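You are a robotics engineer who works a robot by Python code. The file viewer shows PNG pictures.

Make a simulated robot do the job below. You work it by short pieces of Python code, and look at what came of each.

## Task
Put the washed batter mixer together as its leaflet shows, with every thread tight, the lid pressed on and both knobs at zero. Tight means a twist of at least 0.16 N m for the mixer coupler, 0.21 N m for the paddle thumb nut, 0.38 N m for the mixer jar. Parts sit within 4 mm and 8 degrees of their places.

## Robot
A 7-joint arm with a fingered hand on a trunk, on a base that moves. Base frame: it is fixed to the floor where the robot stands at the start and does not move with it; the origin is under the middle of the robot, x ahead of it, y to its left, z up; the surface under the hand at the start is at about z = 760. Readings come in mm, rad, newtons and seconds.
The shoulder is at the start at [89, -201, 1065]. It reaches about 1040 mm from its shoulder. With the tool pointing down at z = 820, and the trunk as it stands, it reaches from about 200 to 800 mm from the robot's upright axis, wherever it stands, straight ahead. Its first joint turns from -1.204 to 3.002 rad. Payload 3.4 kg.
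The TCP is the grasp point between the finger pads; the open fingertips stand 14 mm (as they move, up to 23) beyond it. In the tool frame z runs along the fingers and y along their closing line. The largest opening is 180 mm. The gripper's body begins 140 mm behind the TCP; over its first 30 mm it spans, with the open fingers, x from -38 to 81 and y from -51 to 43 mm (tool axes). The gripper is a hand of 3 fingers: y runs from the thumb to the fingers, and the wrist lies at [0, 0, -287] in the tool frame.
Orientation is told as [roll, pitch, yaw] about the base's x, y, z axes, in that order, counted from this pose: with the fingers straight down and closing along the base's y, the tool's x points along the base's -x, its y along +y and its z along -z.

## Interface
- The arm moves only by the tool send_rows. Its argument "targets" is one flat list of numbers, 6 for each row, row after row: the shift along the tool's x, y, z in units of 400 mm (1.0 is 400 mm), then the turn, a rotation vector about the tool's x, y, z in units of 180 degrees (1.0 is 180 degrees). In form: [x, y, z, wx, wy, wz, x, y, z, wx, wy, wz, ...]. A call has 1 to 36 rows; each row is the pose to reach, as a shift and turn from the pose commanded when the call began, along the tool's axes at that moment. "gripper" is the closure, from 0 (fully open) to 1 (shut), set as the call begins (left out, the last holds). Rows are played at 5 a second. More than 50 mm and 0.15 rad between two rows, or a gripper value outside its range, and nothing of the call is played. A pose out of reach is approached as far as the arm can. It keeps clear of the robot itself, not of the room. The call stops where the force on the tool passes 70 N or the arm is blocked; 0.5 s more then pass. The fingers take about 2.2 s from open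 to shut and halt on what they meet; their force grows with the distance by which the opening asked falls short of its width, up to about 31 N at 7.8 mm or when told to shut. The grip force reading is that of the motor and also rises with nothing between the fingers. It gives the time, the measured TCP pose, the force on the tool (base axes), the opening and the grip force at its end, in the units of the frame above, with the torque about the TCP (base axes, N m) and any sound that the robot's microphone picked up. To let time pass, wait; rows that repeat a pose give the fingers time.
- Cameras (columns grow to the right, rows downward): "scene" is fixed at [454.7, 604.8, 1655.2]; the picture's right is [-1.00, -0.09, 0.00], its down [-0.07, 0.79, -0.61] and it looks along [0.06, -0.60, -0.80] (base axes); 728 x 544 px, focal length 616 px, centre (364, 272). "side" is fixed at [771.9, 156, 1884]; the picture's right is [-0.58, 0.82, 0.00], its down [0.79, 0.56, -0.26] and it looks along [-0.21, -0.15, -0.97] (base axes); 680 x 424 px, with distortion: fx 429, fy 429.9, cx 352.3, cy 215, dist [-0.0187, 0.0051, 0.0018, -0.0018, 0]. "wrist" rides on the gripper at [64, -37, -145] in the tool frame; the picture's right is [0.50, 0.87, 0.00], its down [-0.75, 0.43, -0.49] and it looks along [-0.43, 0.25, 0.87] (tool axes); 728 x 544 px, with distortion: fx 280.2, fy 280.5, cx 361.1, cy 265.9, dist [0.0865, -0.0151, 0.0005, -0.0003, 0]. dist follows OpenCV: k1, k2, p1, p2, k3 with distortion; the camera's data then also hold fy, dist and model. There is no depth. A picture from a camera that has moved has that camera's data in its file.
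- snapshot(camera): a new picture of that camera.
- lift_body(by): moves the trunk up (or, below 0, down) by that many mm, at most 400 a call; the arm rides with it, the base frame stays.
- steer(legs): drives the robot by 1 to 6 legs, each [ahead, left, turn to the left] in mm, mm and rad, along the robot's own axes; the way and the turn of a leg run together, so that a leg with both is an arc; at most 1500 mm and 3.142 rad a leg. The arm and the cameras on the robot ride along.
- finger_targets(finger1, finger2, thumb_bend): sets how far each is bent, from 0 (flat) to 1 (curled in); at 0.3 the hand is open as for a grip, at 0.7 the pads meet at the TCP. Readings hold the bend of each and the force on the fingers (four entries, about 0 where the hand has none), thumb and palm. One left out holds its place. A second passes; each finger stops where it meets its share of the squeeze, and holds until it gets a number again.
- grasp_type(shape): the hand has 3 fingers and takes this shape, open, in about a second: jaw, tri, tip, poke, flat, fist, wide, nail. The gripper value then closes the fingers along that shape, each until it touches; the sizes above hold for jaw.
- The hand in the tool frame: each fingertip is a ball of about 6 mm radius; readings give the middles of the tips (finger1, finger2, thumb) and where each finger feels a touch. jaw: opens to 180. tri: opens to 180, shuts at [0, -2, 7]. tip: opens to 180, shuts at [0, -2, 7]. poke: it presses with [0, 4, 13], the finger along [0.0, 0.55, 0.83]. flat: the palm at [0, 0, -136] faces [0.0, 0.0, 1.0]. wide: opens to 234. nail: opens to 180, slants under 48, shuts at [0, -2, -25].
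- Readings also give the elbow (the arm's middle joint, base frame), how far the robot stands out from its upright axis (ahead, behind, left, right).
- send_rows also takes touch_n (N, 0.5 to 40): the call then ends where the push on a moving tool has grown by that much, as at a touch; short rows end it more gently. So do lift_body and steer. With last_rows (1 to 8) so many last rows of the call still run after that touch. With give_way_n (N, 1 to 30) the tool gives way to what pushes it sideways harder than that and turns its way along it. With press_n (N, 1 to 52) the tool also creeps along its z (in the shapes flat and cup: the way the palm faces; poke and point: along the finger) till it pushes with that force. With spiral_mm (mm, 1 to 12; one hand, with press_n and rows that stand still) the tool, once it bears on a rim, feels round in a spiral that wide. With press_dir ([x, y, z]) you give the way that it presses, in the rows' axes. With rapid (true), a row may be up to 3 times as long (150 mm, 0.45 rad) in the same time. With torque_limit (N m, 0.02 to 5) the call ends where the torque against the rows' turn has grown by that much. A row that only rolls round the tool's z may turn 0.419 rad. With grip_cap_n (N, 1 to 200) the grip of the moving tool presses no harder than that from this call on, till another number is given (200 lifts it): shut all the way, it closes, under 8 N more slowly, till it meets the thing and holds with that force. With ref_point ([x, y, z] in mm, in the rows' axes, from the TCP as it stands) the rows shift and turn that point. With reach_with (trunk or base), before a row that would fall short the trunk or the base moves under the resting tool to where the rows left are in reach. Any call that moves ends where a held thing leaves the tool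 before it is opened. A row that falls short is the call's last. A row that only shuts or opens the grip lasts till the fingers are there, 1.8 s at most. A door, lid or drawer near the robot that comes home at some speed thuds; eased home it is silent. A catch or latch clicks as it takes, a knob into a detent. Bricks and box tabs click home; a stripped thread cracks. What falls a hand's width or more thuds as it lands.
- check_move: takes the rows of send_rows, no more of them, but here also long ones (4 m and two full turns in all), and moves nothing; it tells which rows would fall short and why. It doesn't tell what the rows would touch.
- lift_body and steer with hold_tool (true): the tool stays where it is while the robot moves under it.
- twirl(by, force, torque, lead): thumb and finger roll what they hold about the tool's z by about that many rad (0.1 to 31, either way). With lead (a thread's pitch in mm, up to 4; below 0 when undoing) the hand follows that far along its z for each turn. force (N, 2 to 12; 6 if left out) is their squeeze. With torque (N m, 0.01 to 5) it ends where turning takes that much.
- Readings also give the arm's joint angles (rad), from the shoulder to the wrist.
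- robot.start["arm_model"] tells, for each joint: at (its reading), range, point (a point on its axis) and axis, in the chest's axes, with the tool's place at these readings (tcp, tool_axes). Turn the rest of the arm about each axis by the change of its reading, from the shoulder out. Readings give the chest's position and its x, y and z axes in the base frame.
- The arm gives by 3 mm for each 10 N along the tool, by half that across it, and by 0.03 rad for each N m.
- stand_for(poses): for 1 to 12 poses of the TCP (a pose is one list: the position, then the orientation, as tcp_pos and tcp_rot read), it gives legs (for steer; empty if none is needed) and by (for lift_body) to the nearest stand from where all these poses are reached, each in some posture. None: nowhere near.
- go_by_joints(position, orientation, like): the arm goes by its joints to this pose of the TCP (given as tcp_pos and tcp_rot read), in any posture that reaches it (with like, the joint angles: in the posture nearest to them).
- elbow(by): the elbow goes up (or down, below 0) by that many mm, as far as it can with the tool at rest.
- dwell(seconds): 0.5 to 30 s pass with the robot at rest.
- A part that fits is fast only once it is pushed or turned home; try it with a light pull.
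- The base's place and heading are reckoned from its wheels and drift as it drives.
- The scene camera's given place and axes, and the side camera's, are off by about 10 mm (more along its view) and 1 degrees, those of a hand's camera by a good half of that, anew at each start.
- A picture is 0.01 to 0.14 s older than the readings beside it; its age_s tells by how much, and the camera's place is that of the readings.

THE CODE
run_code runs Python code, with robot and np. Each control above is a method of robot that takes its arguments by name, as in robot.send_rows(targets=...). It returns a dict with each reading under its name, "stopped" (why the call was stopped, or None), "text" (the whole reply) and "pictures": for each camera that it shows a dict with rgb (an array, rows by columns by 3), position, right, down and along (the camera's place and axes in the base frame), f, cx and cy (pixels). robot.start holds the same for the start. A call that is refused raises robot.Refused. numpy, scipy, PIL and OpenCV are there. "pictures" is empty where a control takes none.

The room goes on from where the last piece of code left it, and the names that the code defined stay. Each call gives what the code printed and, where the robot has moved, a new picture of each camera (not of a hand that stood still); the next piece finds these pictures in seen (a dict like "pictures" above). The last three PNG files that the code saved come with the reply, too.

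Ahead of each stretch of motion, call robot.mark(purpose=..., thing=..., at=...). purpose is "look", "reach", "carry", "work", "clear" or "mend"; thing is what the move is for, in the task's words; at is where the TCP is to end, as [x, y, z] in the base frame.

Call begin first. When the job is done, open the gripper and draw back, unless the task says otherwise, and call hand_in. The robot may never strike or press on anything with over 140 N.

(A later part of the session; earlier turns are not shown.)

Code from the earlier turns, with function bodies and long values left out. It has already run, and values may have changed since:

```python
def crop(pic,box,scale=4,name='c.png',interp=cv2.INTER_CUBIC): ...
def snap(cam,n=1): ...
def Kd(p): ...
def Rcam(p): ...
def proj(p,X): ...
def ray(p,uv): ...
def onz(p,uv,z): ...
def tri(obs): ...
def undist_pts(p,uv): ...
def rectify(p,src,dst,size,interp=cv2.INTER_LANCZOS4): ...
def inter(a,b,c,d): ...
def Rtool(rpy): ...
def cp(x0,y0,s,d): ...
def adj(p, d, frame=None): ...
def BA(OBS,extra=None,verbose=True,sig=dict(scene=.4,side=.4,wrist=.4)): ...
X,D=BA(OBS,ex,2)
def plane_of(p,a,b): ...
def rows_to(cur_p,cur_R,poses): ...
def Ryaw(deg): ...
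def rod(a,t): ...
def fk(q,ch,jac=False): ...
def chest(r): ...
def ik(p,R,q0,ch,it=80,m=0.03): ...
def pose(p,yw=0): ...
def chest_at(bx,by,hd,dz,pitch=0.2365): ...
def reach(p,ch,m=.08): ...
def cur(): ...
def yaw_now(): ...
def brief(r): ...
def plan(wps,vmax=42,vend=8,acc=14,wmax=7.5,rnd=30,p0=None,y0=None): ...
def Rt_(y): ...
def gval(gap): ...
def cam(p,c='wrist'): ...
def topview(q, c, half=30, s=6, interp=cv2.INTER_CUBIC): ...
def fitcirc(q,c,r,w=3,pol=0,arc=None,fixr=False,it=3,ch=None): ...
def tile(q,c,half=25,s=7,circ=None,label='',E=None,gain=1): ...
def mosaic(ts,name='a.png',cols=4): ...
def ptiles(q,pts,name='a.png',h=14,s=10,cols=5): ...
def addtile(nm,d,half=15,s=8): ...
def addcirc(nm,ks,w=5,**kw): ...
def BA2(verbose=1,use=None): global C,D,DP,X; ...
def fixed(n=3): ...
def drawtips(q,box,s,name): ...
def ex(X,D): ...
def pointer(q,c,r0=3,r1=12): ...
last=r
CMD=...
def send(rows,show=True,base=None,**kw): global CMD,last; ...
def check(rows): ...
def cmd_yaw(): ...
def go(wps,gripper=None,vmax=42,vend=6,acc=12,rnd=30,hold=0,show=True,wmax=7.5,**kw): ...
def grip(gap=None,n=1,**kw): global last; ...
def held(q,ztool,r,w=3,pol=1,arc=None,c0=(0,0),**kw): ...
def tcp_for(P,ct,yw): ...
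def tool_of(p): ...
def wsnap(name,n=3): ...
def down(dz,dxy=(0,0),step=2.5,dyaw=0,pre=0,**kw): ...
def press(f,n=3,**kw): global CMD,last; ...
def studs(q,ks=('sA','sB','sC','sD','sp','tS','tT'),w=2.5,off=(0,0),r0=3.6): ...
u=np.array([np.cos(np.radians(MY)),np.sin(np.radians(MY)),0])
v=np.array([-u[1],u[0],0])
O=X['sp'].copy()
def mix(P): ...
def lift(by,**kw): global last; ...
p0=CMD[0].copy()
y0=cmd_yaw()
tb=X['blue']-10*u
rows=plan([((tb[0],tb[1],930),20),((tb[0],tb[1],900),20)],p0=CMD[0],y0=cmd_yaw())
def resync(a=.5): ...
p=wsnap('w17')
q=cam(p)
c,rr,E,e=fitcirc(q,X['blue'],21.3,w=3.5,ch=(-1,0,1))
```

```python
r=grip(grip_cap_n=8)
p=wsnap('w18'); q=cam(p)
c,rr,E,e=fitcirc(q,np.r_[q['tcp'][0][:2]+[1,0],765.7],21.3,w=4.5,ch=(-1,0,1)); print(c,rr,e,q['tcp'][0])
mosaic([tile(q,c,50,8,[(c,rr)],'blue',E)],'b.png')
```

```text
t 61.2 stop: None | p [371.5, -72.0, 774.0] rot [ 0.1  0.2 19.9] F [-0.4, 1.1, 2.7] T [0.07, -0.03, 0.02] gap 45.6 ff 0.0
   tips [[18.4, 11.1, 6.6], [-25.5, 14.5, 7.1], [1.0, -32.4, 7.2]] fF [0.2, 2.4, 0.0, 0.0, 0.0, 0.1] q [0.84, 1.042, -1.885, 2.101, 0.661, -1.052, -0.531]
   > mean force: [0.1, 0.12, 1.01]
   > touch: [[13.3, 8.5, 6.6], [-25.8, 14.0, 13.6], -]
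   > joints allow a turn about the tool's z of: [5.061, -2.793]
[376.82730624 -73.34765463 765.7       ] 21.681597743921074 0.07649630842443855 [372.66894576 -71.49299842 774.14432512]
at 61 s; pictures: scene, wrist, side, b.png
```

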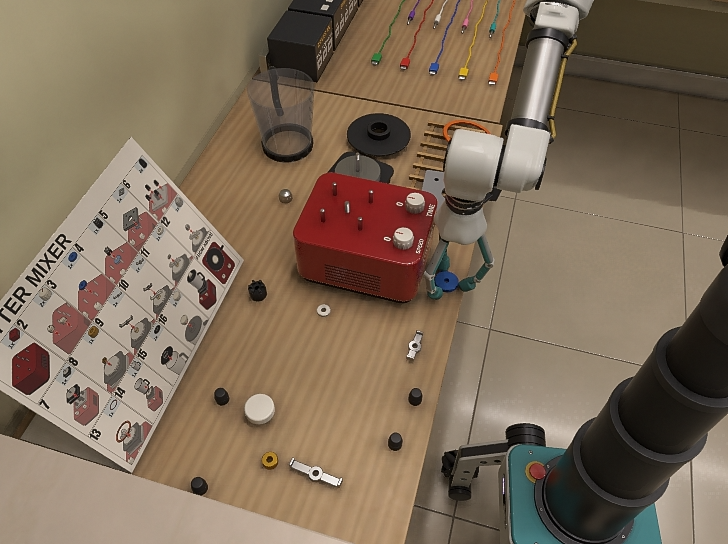

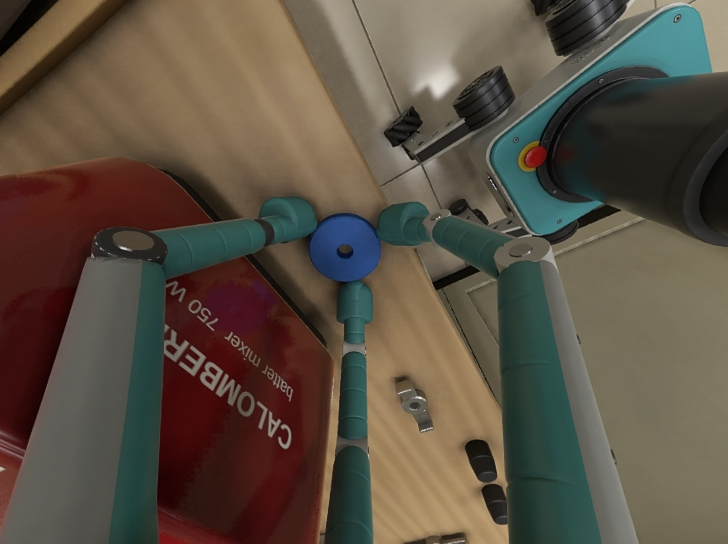

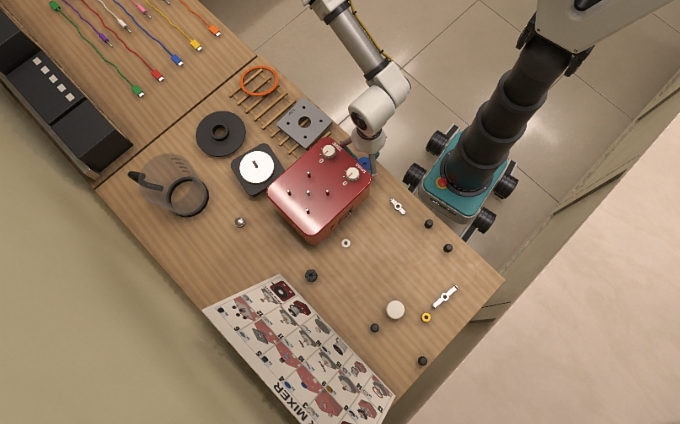

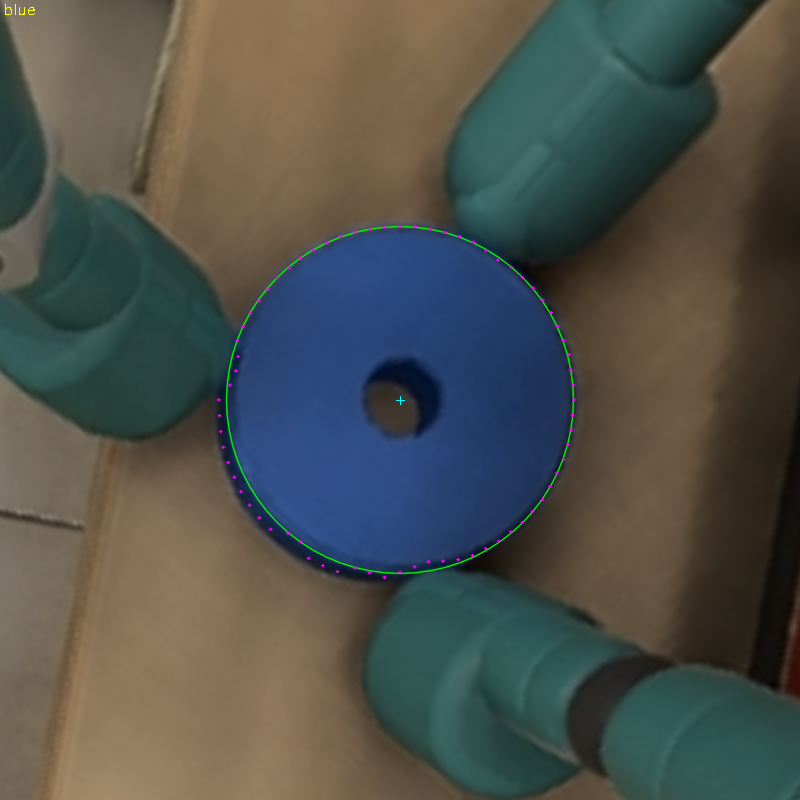

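```python
r=grip(n=4,grip_cap_n=10)
```

```text
t 62.3 stop: None | p [372.1, -71.6, 773.5] rot [-0.2  0.6 19.8] F [0.5, -0.3, 1.0] T [0.06, -0.03, -0.01] gap 42.8 ff 10.0
   tips [[14.3, 8.2, 6.5], [-24.0, 15.0, 7.4], [0.5, -28.5, 6.1]] fF [7.8, 9.6, 0.1, 0.0, 8.6, 0.0] q [0.84, 1.042, -1.885, 2.1, 0.661, -1.054, -0.531]
   > mean force: [-0.15, 0.15, 1.7]
   > touch: [[11.3, 7.2, 6.8], [-21.8, 12.3, 6.4], [-1.1, -26.3, 6.6]]
   > joints allow a turn about the tool's z of: [5.061, -2.793]
at 62 s; pictures: scene, wrist, side
```

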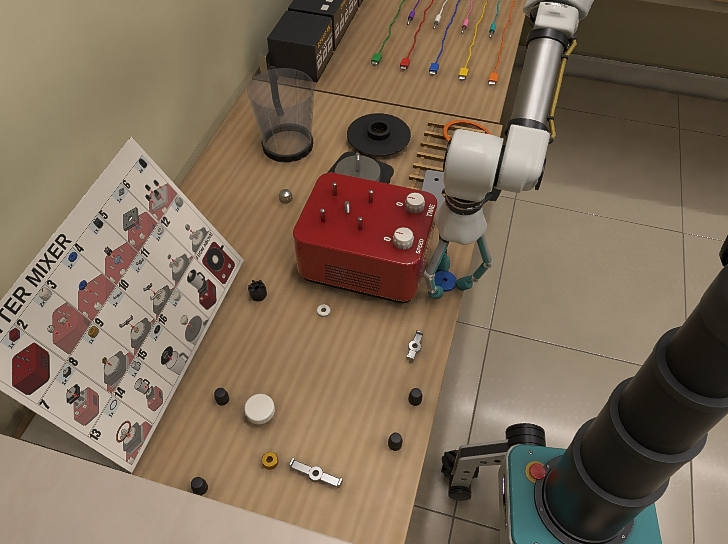

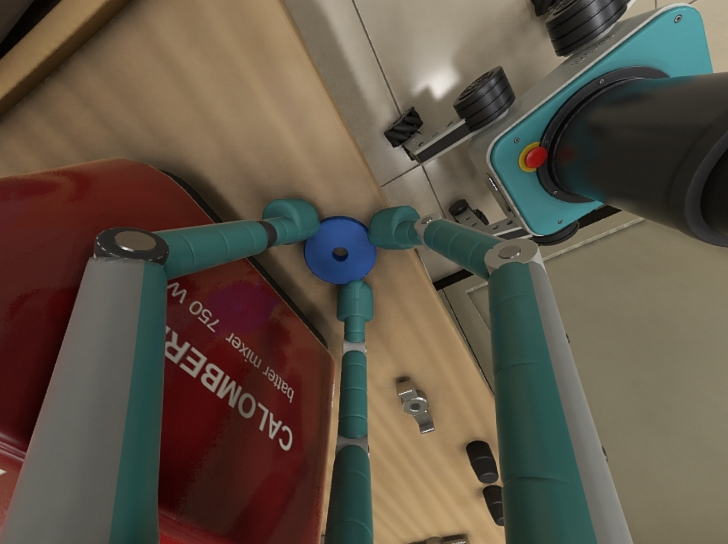

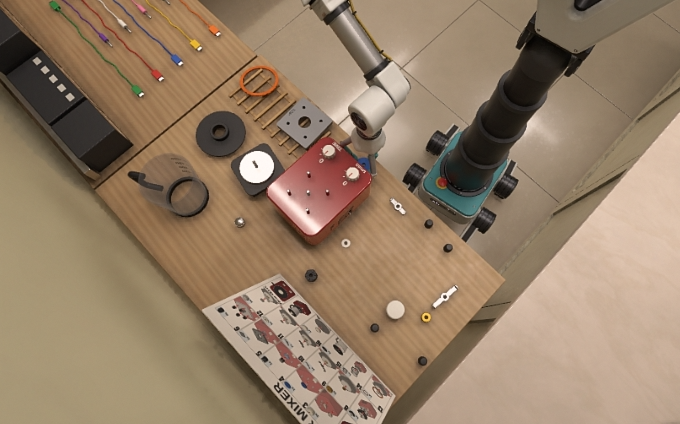

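```python
p=wsnap('w19'); q=cam(p)
def bluefit(q,ct):
    p,R=q['tcp']; c0=p+R@ct; a=np.degrees(np.arctan2(*(c0-q['position'])[1::-1]))
    c,rr,E,e=fitcirc(q,c0,4.9,w=2.5,ch=(0,0,-1),arc=(a+100,a+260),fixr=True)
    c2,r2,E2,e2=fitcirc(q,c,21.3,w=2,ch=(-1,0,1),arc=(a-100,a-20,a+20,a+100))
    return c,c2,r2,np.r_[E,E2],R.T@(c-p),R.T@(c2-p)
c,c2,r2,E,ct,ct2=bluefit(q,np.array([-7,-3.5,8.3])); print(c,c2,r2,ct,ct2)
ts=[tile(q,c,30,10,[(c,4.9),(c2,r2)],'before',E)]
resync(1)
ct=(ct+ct2)/2; t=tcp_for([*X['sp'][:2],928],ct,20); p0=CMD[0]
robot.mark(purpose="carry",thing="blue disc",at=[float(t[0]),float(t[1]),900])
r=go([(p0+[-2,0,20],20),((p0[0]-2,p0[1],945),20),((t[0],t[1],945),20),(t,20)],rnd=22,vend=3,acc=9,vmax=36,hold=1)
p=wsnap('w20'); q=cam(p)
c,c2,r2,E,ct,ct2=bluefit(q,ct); print(c,c2,r2,ct,ct2,q['tcp'][0])
ts.append(tile(q,c,30,10,[(c,4.9),(c2,r2)],'after',E)); mosaic(ts,'a.png')
o,ts2=studs(q,('sA','sB','sC','sD')); print(o); mosaic(ts2,'b.png')
```

```text
[380.55224696 -74.18991549 765.39149403] [380.38990409 -74.25102929 765.39149403] 21.644306502413954 [-6.66117864 -4.71804495  8.3058031 ] [-6.48773815 -4.72066151  8.30708821]
t 63.5 stop: stopped in row 4: the held thing left the tool; the commanded pose is now the measured one | p [368.7, -73.9, 799.6] rot [ 0.2 -0.5 20.3] F [0.1, 0.3, -0.2] T [-0.02, 0.02, -0.03] gap 15.6 ff 0.0
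   tips [[6.1, 3.1, 6.8], [-12.3, 6.9, 6.4], [0.0, -17.9, 7.7]] fF [0.1, 0.0, 0.0, 0.0, 0.0, 0.1] q [0.866, 1.089, -1.887, 2.173, 0.658, -1.075, -0.534]
   > joints allow a turn about the tool's z of: [5.061, -2.793]
   > stopped in row 4: the held thing left the tool; the commanded pose is now the measured one
   err [-184.8   39.7 -128.4]
[374.22112552 -75.11913793 791.78739455] [367.80362951 -82.11693143 791.78739455] 23.086657501806798 [-5.5577658  -3.7461591   8.30126253] [ 2.88999654 -8.08015703  8.22955415] [367.65826635 -73.57479205 800.05645155]
{}
Traceback (most recent call last):
  File "code43", line 17, in <module>
    o,ts2=studs(q,('sA','sB','sC','sD')); print(o); mosaic(ts2,'b.png')
                                                    ~~~~~~^^^^^^^^^^^^^
  File "code14", line 37, in mosaic
    h=max(t.shape[0] for t in ts); w=max(t.shape[1] for t in ts); rows=-(-len(ts)//cols)
ValueError: max() iterable argument is empty
at 64 s; pictures: scene, wrist, side, a.png
```

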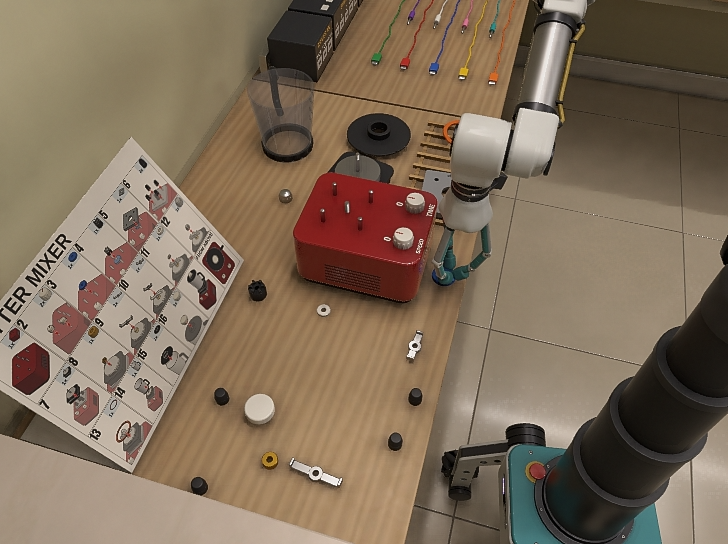

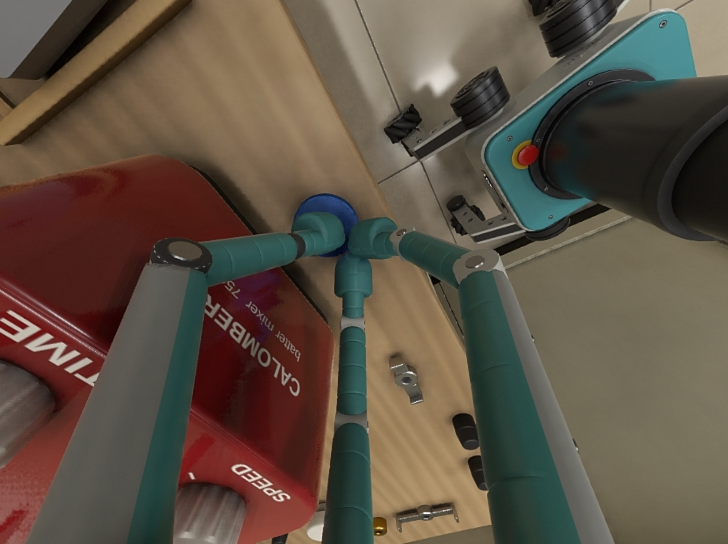

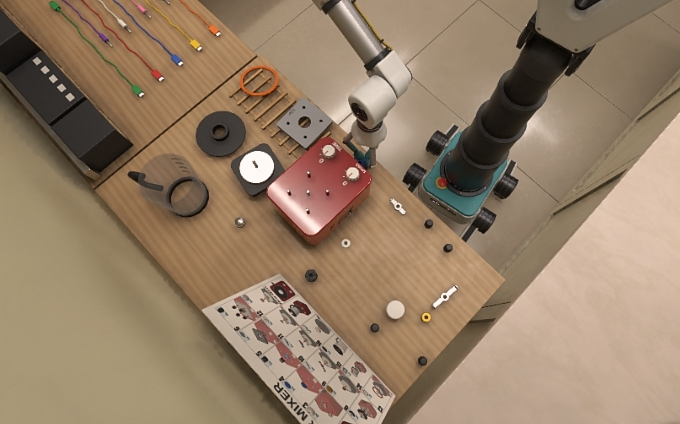

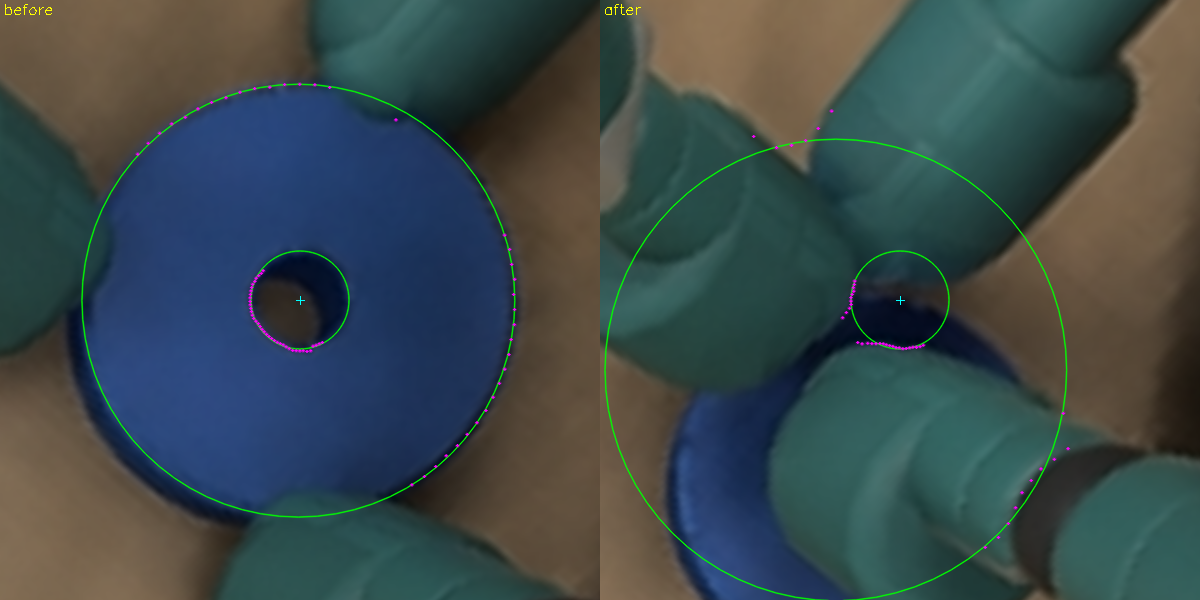

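```python
robot.mark(purpose="mend",thing="blue disc",at=[370,-75,775])
r=grip(58,grip_cap_n=200)
p=wsnap('w21'); q=cam(p)
c0=onz(q,(327,225),765.7); c,rr,E,e=fitcirc(q,c0,21.5,w=5,ch=(-1,0,1)); p,R=q['tcp']
c,c2,r2,E,ct,ct2=bluefit(q,R.T@(c-p)); print(c,c2,r2,mix(c),mix(p))
mosaic([tile(q,c,50,8,[(c,4.9),(c2,r2)],'blue',E)],'a.png')
```

```text
t 64.9 stop: None | p [368.6, -73.7, 799.8] rot [ 0.2 -0.5 20.3] F [0.1, -0.3, -0.1] T [-0.02, -0.01, 0.0] gap 56.8 ff 0.1
   tips [[31.5, 17.6, 7.7], [-30.3, 17.9, 7.8], [0.0, -34.6, 6.9]] fF [0.1, 0.0, 0.0, 0.1, 0.0, 0.0] q [0.864, 1.089, -1.887, 2.173, 0.656, -1.073, -0.532]
   > mean force: [-0.02, 0.12, 0.14]
   > joints allow a turn about the tool's z of: [5.061, -2.793]
[380.12578063 -87.0197917  765.7       ] [379.98311721 -87.08089596 765.7       ] 21.788953004830915 [-183.4   -4.4  765.7] [-198.1    6.5  800.3]
at 65 s; pictures: scene, wrist, side, a.png
```

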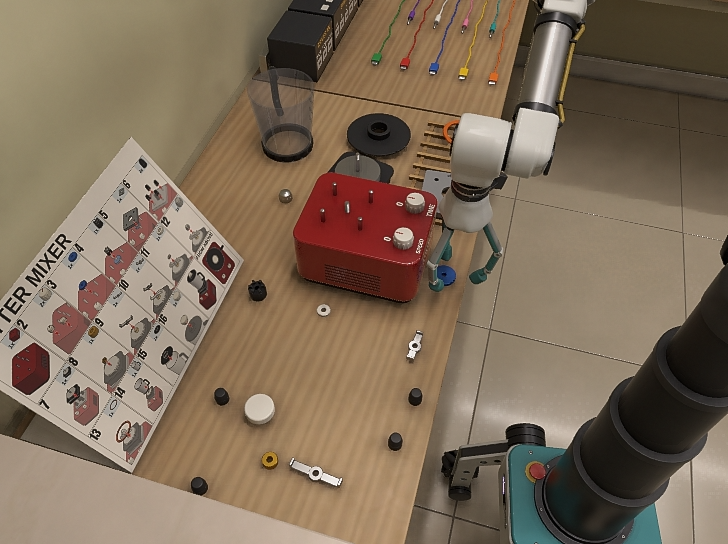

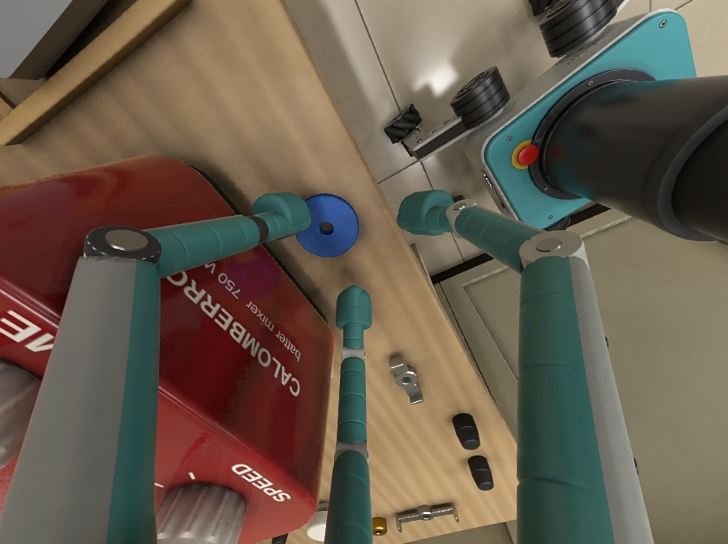

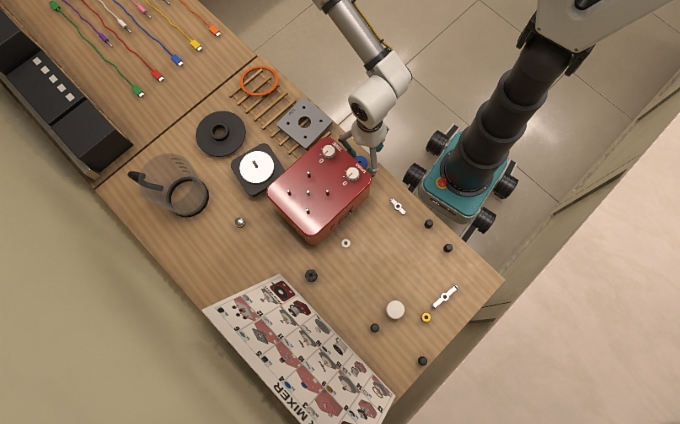

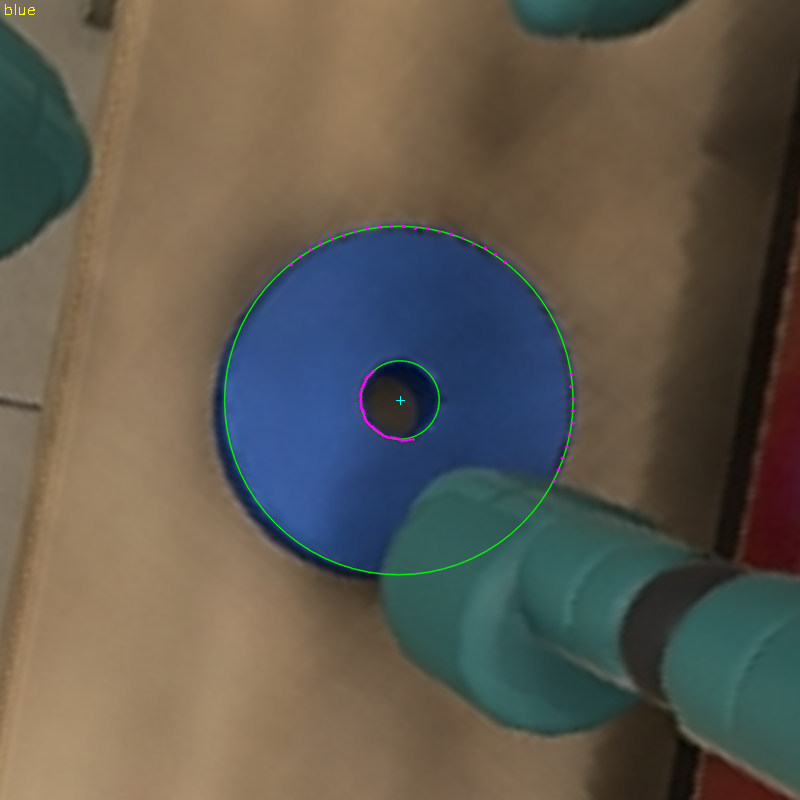

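```python
def uv(a,b,z): return np.r_[(O+a*u+b*v)[:2],z]
resync(1)
d=(c-12*u-q['tcp'][0])[:2]; print(d)
r=down(25.5,d,step=4.3,pre=3,touch_n=3)
p=wsnap('w22'); q=cam(p); pp,R=q['tcp']
c,c2,r2,E,ct,ct2=bluefit(q,R.T@(c-pp)); print(mix(c),mix(pp))
```

```text
[  0.73067494 -11.17758753]
t 67.2 stop: stopped in row 6: the force on the tool changed by as much as was asked; the commanded pose now lies on the row's line, as far along as the tool got | p [369.3, -84.8, 774.7] rot [ 0.   0.1 20.2] F [0.9, 0.1, 0.1] T [0.04, -0.04, -0.01] gap 57.7 ff 0.0
   tips [[31.5, 17.6, 7.7], [-31.2, 16.7, 7.1], [0.0, -34.6, 6.9]] fF [0.0, 0.6, 0.1, 0.1, 0.1, 0.0] q [0.834, 1.068, -1.892, 2.098, 0.651, -1.028, -0.552]
   > touch: [-, [-31.1, 17.4, 13.3], -]
   > joints allow a turn about the tool's z of: [5.061, -2.793]
   > stopped in row 6: the force on the tool changed by as much as was asked; the commanded pose now lies on the row's line, as far along as the tool got
   err [-0.   0.1  0.4]
[-182.7   -4.2  765.7] [-195.    -3.9  773.8]
at 67 s; pictures: scene, wrist, side
```

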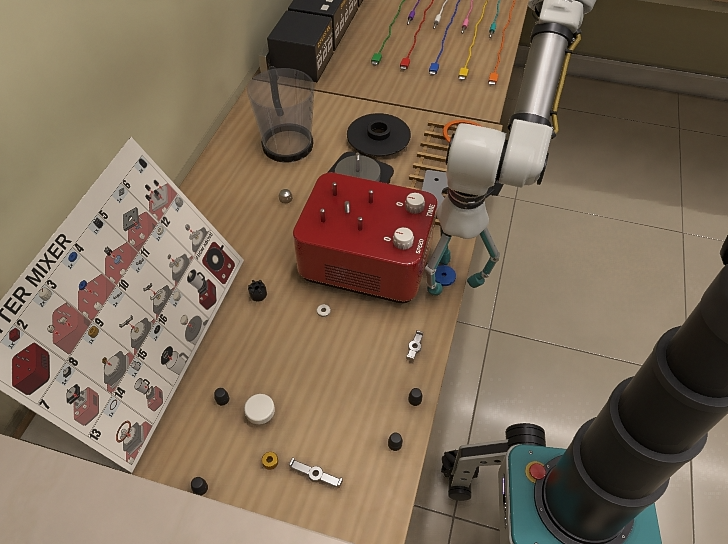

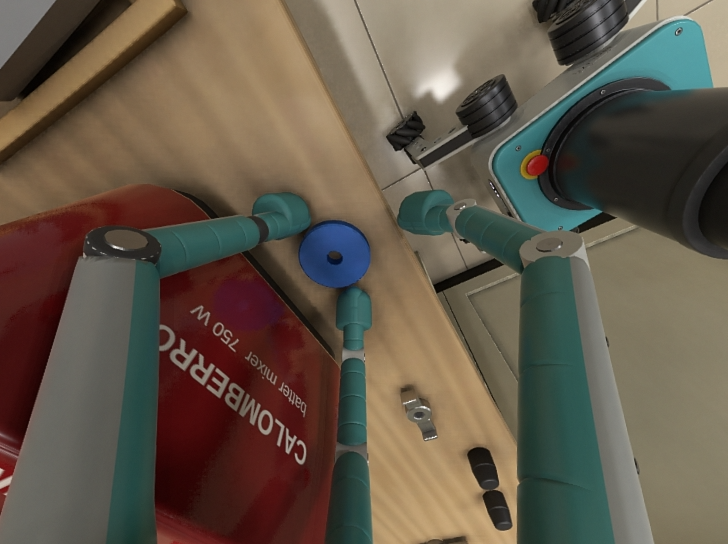

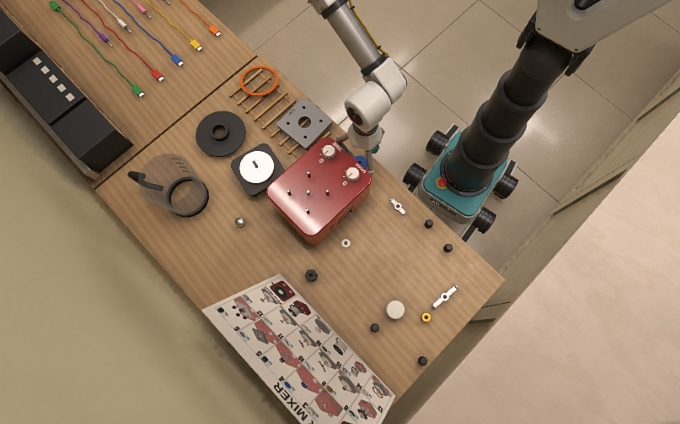

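```python
def mixdist(P):
    a,b=(np.r_[P[:2],0]-np.r_[O[:2],0])@np.array([u,v]).T
    dx=abs(a+40)-(108-25); dy=abs(b)-(85-25)
    return np.hypot(max(dx,0),max(dy,0))+min(max(dx,dy),0)-25
def knuck(P,yw,rho=71):
    return [round(mixdist(P[:2]+rho*np.array([np.cos(np.radians(a+yw)),np.sin(np.radians(a+yw))]))-9,1) for a in (150,30,270)]
z0=CMD[0][2]+0.2
wps=[(uv(-196,38,z0),20),(uv(-193,58,z0),11),(uv(-186,78,z0),5)]
rows=plan(wps,vmax=10,vend=3,acc=4,rnd=10,wmax=3,p0=CMD[0],y0=cmd_yaw())
print([min(knuck(a,y)) for a,y in rows],check(rows))
robot.mark(purpose="mend",thing="blue disc",at=[float(x) for x in wps[-1][0]])
r=send(rows,gripper=gval(46))
p=wsnap('w23'); q=cam(p); pp,R=q['tcp']
c,rr,E,e=fitcirc(q,np.r_[pp[:2],765.7],21.5,w=7,ch=(-1,0,1))
c,c2,r2,E,ct,ct2=bluefit(q,R.T@(c-pp)); print(c,mix(c),mix(pp))
mosaic([tile(q,c,50,8,[(c,4.9),(c2,r2)],'blue',E)],'a.png')
```

```text
[1.5, 1.8, 2.2, 2.6, 3.6, 5.7, 7.9, 9.5, 10.1, 10.1, 10.1] every row is in reach
t 70.0 stop: None | p [393.5, -3.4, 777.1] rot [ 0.2 -0.2  4.9] F [-1.1, -0.5, -0.2] T [0.01, 0.02, 0.01] gap 45.6 ff 2.0
   tips [[21.3, 12.1, 4.7], [-27.9, 15.5, 6.4], [-0.2, -29.1, 6.4]] fF [0.0, 2.4, 0.0, 0.1, 2.2, 0.0] q [0.792, 0.887, -1.792, 2.063, 0.67, -1.166, -0.218]
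   > touch: [-, [-23.6, 12.0, 7.7], [-1.4, -23.6, 8.0]]
   > joints allow a turn about the tool's z of: [4.538, -3.142]
   err [1.1 2.1 2.2]
[400.08380436  -7.29447835 765.7       ] [-178.2   77.6  765.7] [-186.7   79.3  775.5]
at 70 s; pictures: scene, wrist, side, a.png
```

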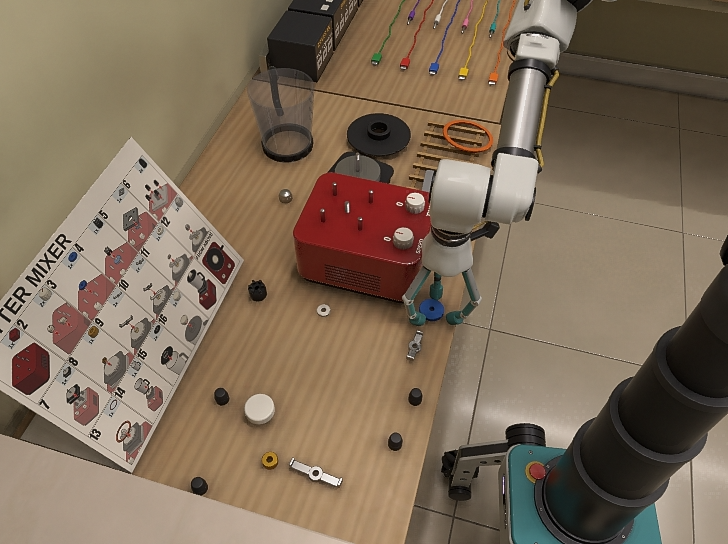

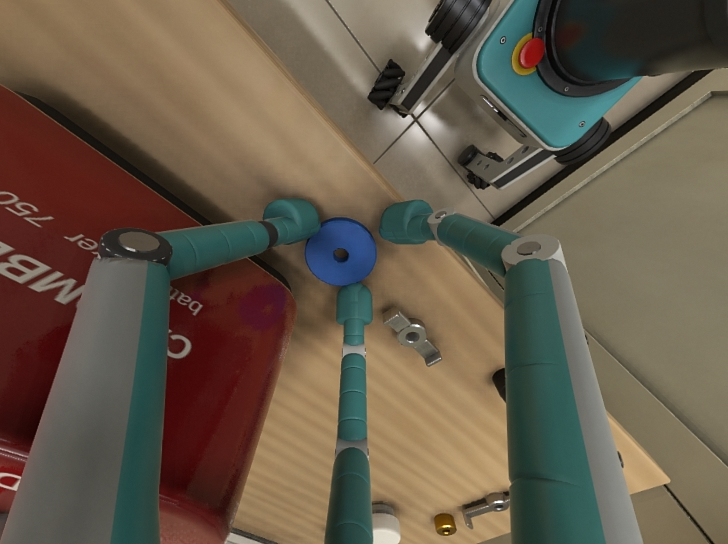

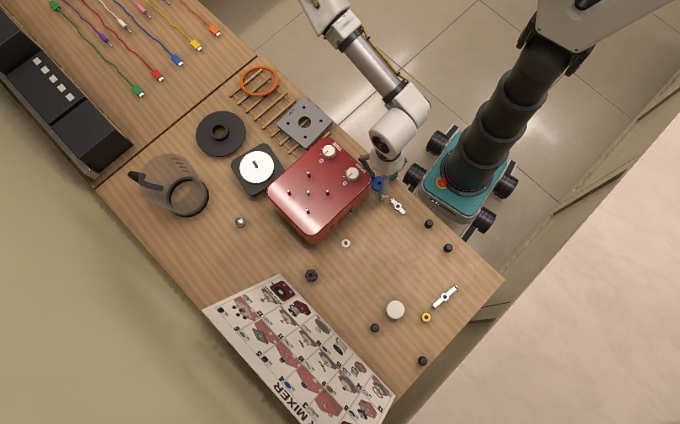

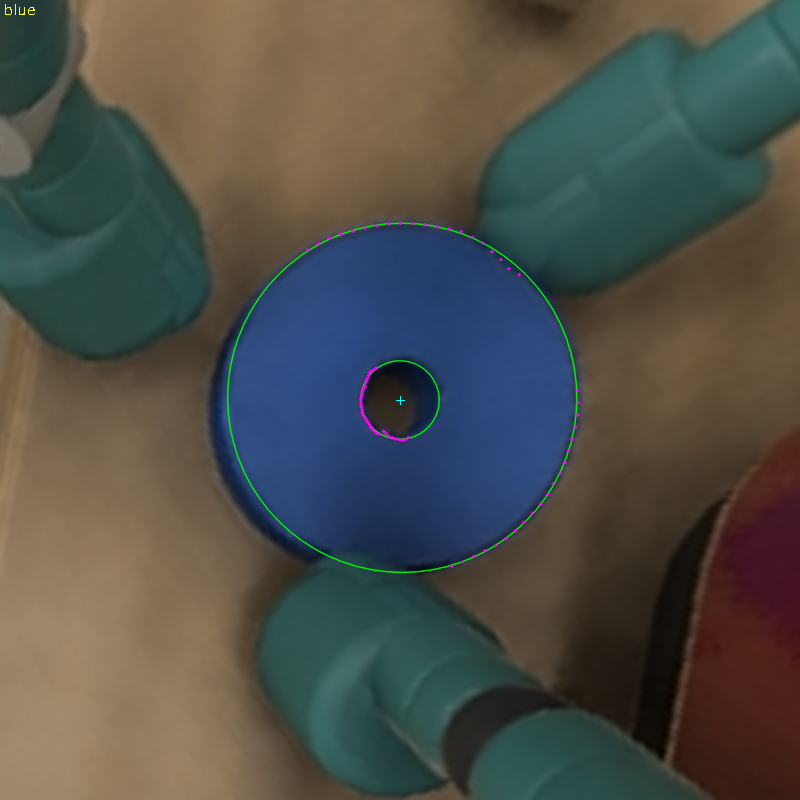

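```python
X['blue2']=c.copy()
resync(1); p0=CMD[0].copy()
robot.mark(purpose="mend",thing="blue disc",at=[396,-6,930])
r=go([(p0+[0,0,3],5),(p0+[0,0,25],3),((396,-4,930),-3)],gripper=gval(58),acc=6,rnd=10)
r=robot.grasp_type(shape='nail'); last=r; brief(r)
```

```text
t 72.5 stop: None | p [395.0, -6.0, 928.8] rot [-0.1  0.1 -2.8] F [-0.8, -0.5, -0.4] T [0.02, 0.02, -0.06] gap 59.3 ff 0.1
   tips [[29.7, 18.5, 6.6], [-31.6, 16.7, 7.2], [0.6, -35.6, 7.7]] fF [0.0, 0.0, 0.1, 0.1, 0.0, 0.0] q [0.97, 1.023, -1.658, 2.41, 0.906, -1.426, -0.068]
   > joints allow a turn about the tool's z of: [3.491, -3.142]
   err [-1.  -2.  -1.2]
t 73.4 stop: None | p [395.1, -6.3, 928.7] rot [-0.1  0.1 -2.8] F [0.6, -0.5, 1.2] T [-0.02, 0.0, 0.03] gap 179.0 ff 0.0
   tips [[83.3, 47.7, 7.2], [-82.4, 48.3, 7.9], [0.7, -96.4, 6.7]] fF [0.0, 0.0, 0.1, 0.0, 0.0, 0.0] q [0.97, 1.021, -1.658, 2.409, 0.908, -1.426, -0.068]
at 73 s; pictures: scene, wrist, side
```

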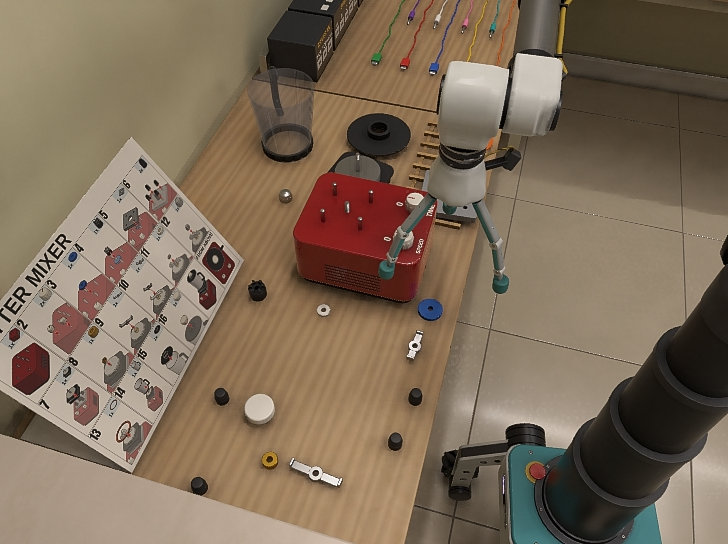

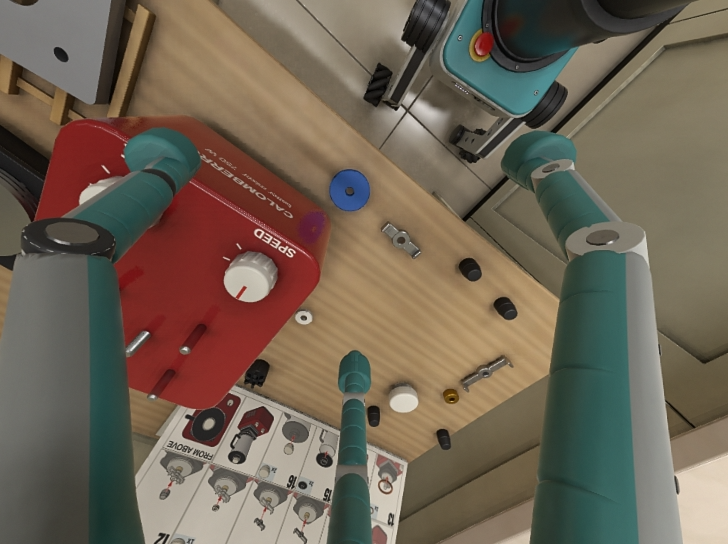

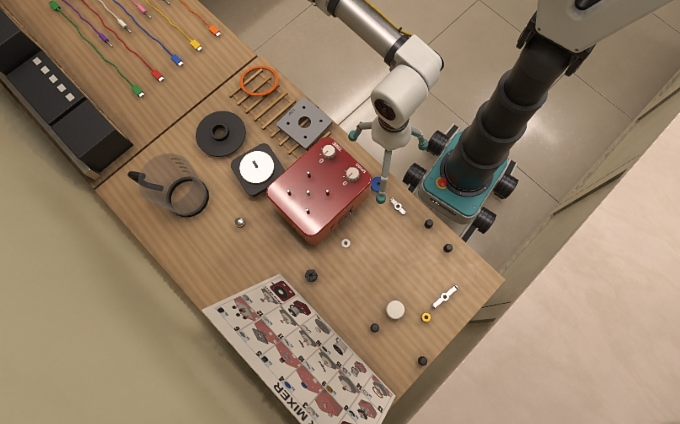

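```python
resync(.5)
robot.mark(purpose="reach",thing="blue disc",at=[400,-7,775])
r=go([((398,-6.5,850),-3)],gripper=gval(50),vmax=11,vend=4,acc=4,hold=1)
p=wsnap('w24'); q=cam(p); F=fixed()
drawtips(F['scene'],(380,210,510,340),9,'a.png')
drawtips(q,(120,160,580,400),3.5,'c.png')
```

```text
t 75.9 stop: None | p [398.3, -5.2, 850.8] rot [ 0.   0.2 -3.2] F [0.1, 0.5, 0.1] T [-0.01, 0.0, 0.03] gap 50.5 ff 0.1
   tips [[26.5, 16.1, -20.9], [-26.7, 15.3, -20.7], [0.3, -30.8, -22.1]] fF [0.0, 0.0, 0.0, 0.0, 0.1, 0.1] q [0.878, 0.96, -1.726, 2.239, 0.784, -1.3, -0.086]
   > joints allow a turn about the tool's z of: [4.363, -3.316]
   err [0.3 1.3 0.8]
at 76 s; pictures: scene, wrist, side, a.png, c.png
```

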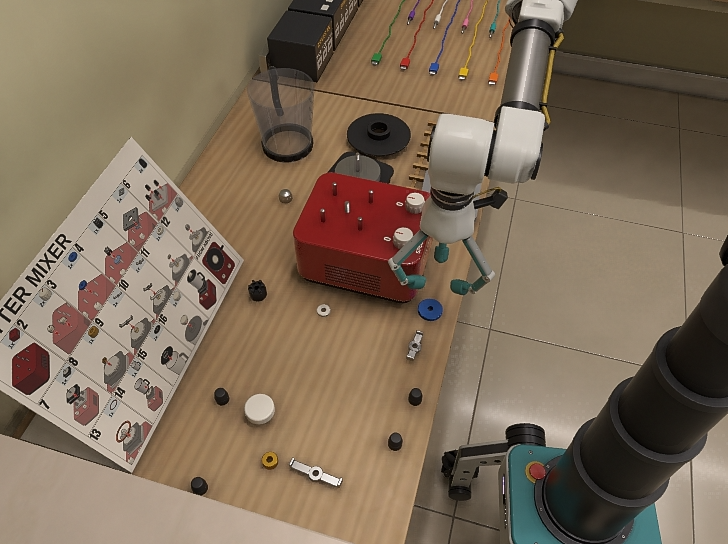

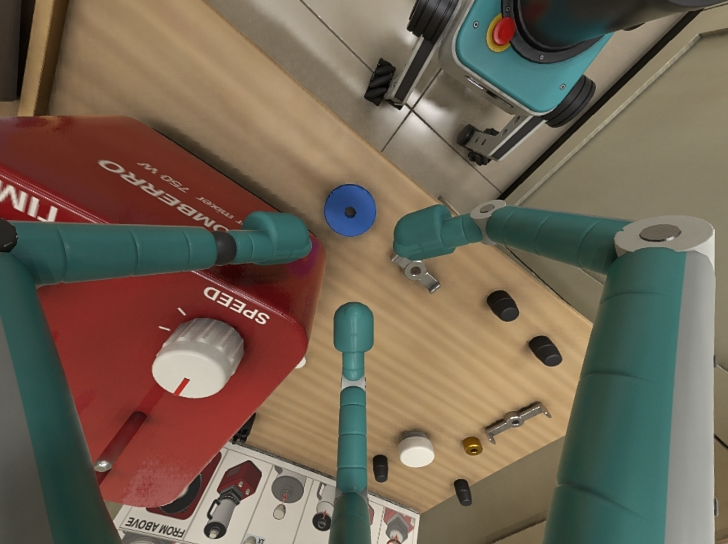

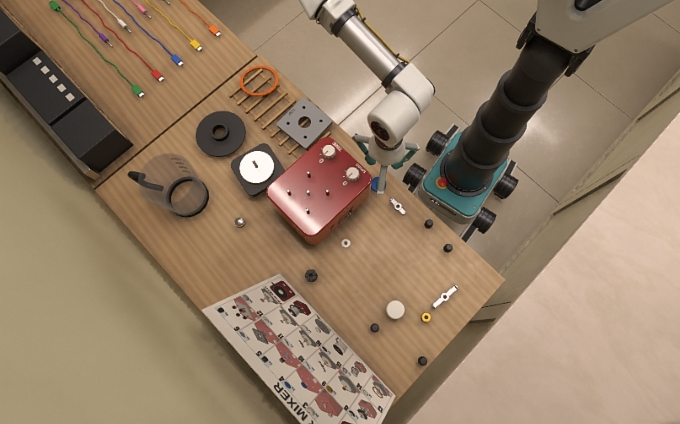

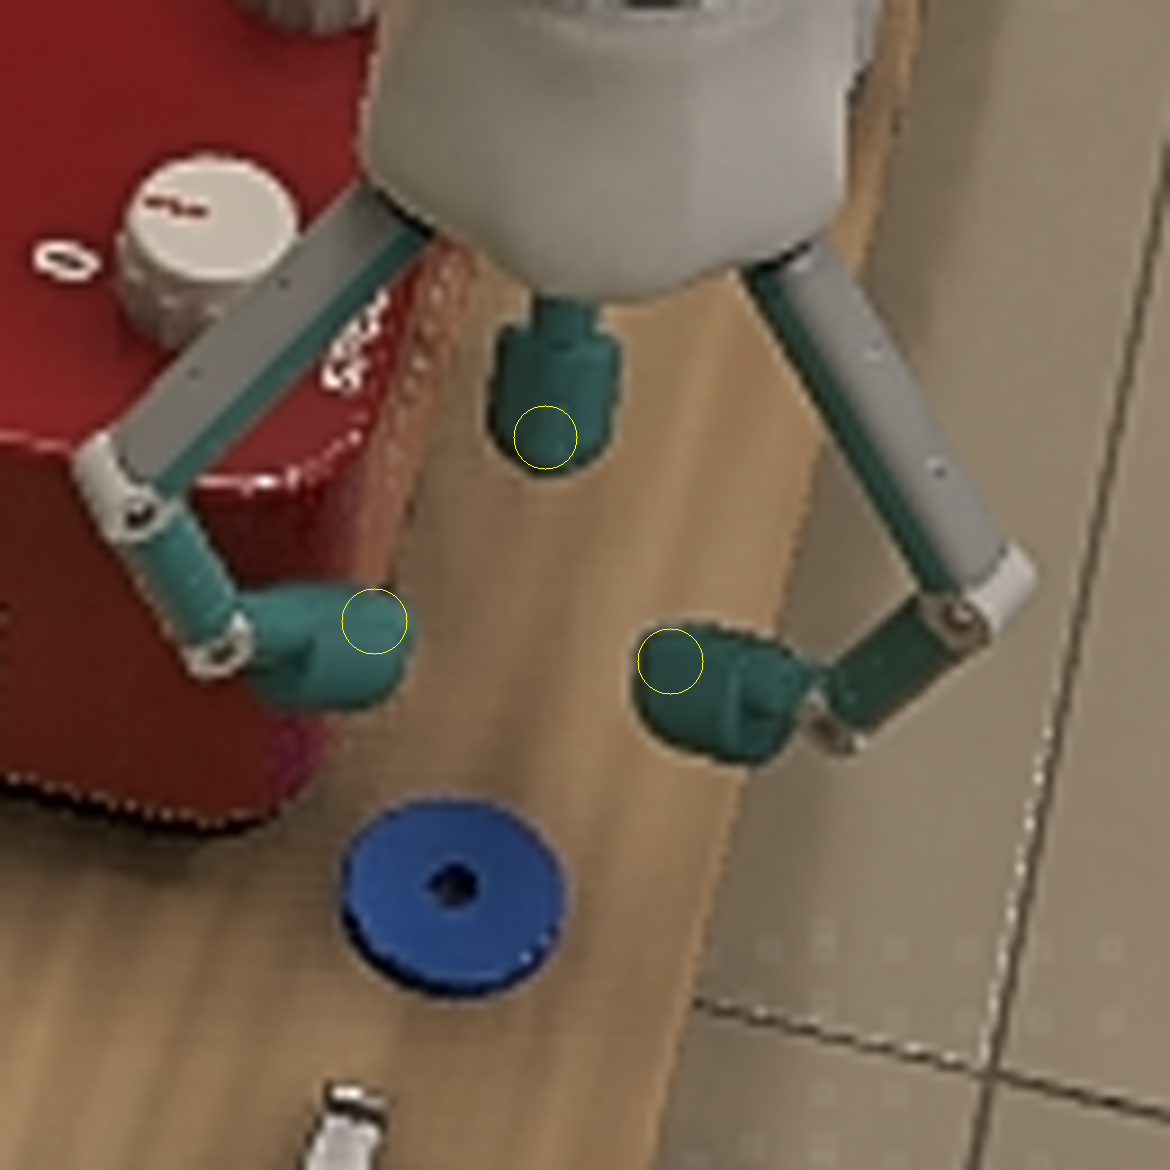

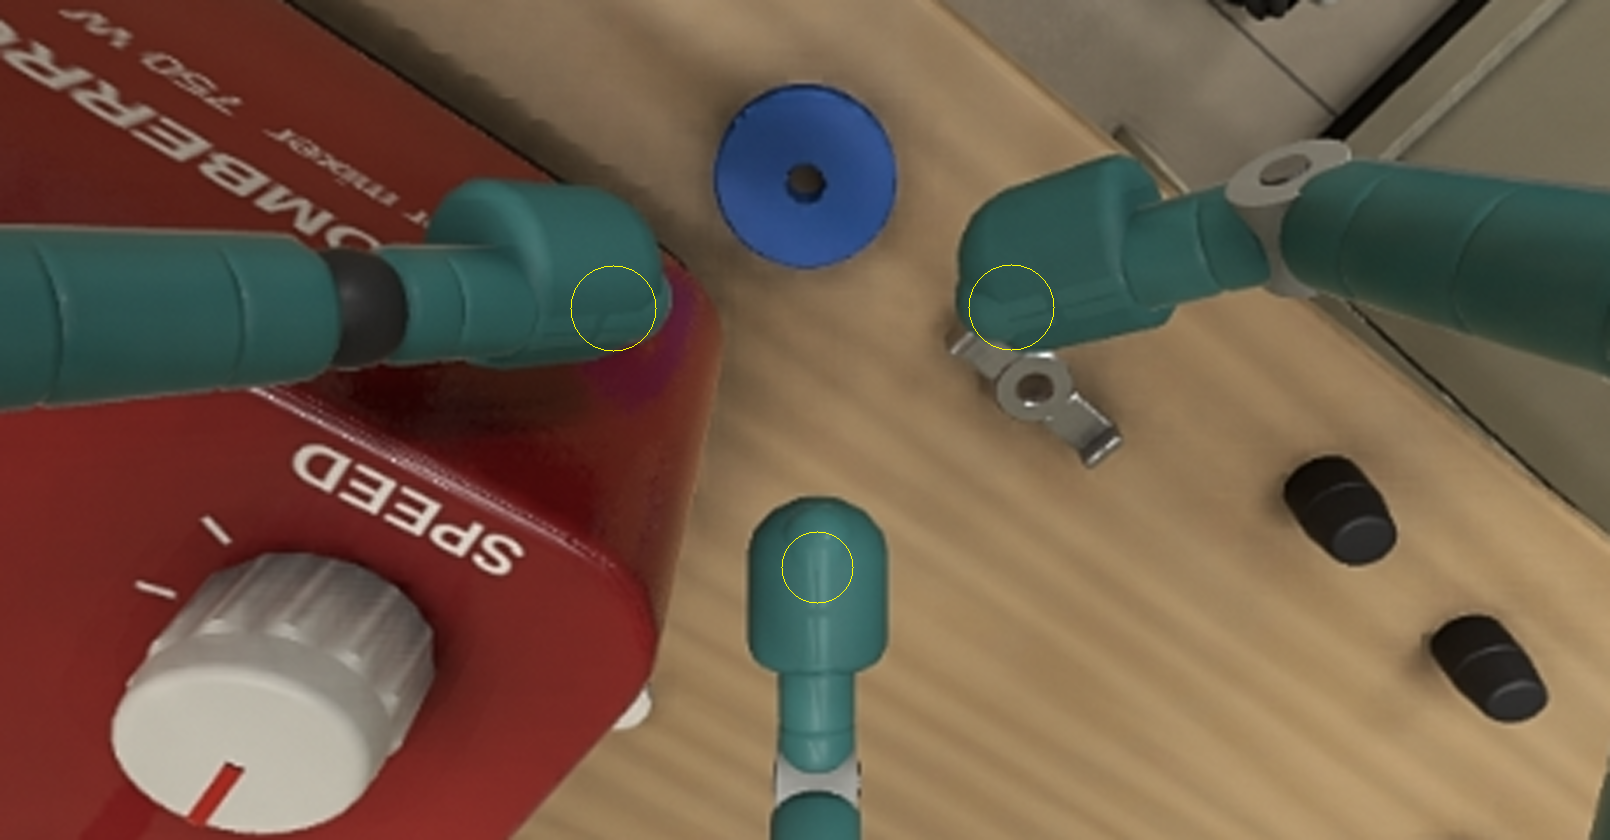

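```python
pp,R=q['tcp']; c,c2,r2,E,ct,ct2=bluefit(q,R.T@(X['blue2']-pp)); print(c,c2,r2,pp)
resync(1)
d=(c2-pp)[:2]+np.array([-1.0,.4]); p0=CMD[0].copy()
r=go([((p0[0]+d[0],p0[1]+d[1],815),-3),((p0[0]+d[0],p0[1]+d[1],772),-3)],vmax=20,vend=4,acc=8,hold=1)
p=wsnap('w25'); q=cam(p); pp,R=q['tcp']
c,c2,r2,E,ct,ct2=bluefit(q,R.T@(X['blue2']-pp)); print(c,c2,r2,pp)
F=fixed(); drawtips(F['scene'],(380,220,510,350),9,'a.png'); drawtips(F['side'],(330,130,440,230),9,'b.png')
```

```text
[403.10384668  -7.83080712 765.7       ] [402.77372629  -7.8110345  765.7       ] 21.710627340310086 [398.92330353  -5.74028776 849.99450007]
t 77.5 stop: None | p [401.3, -9.3, 769.9] rot [ 0.1 -0.2 -3.1] F [0.2, 0.3, -0.5] T [0.01, -0.03, 0.01] gap 50.2 ff 0.1
   tips [[27.7, 16.2, -20.9], [-27.4, 16.5, -22.2], [0.3, -30.8, -22.1]] fF [0.0, 0.1, 0.0, 0.1, 0.0, 0.1] q [0.785, 0.881, -1.777, 2.032, 0.684, -1.154, -0.105]
   > joints allow a turn about the tool's z of: [4.538, -3.316]
   err [ 0.1 -2.4 -2.1]
[402.45426259  -7.18656239 765.7       ] [402.11805829  -7.35184537 765.7       ] 21.50243536364016 [401.07022759  -7.65575262 769.17565662]
at 78 s; pictures: scene, wrist, side, a.png, b.png
```

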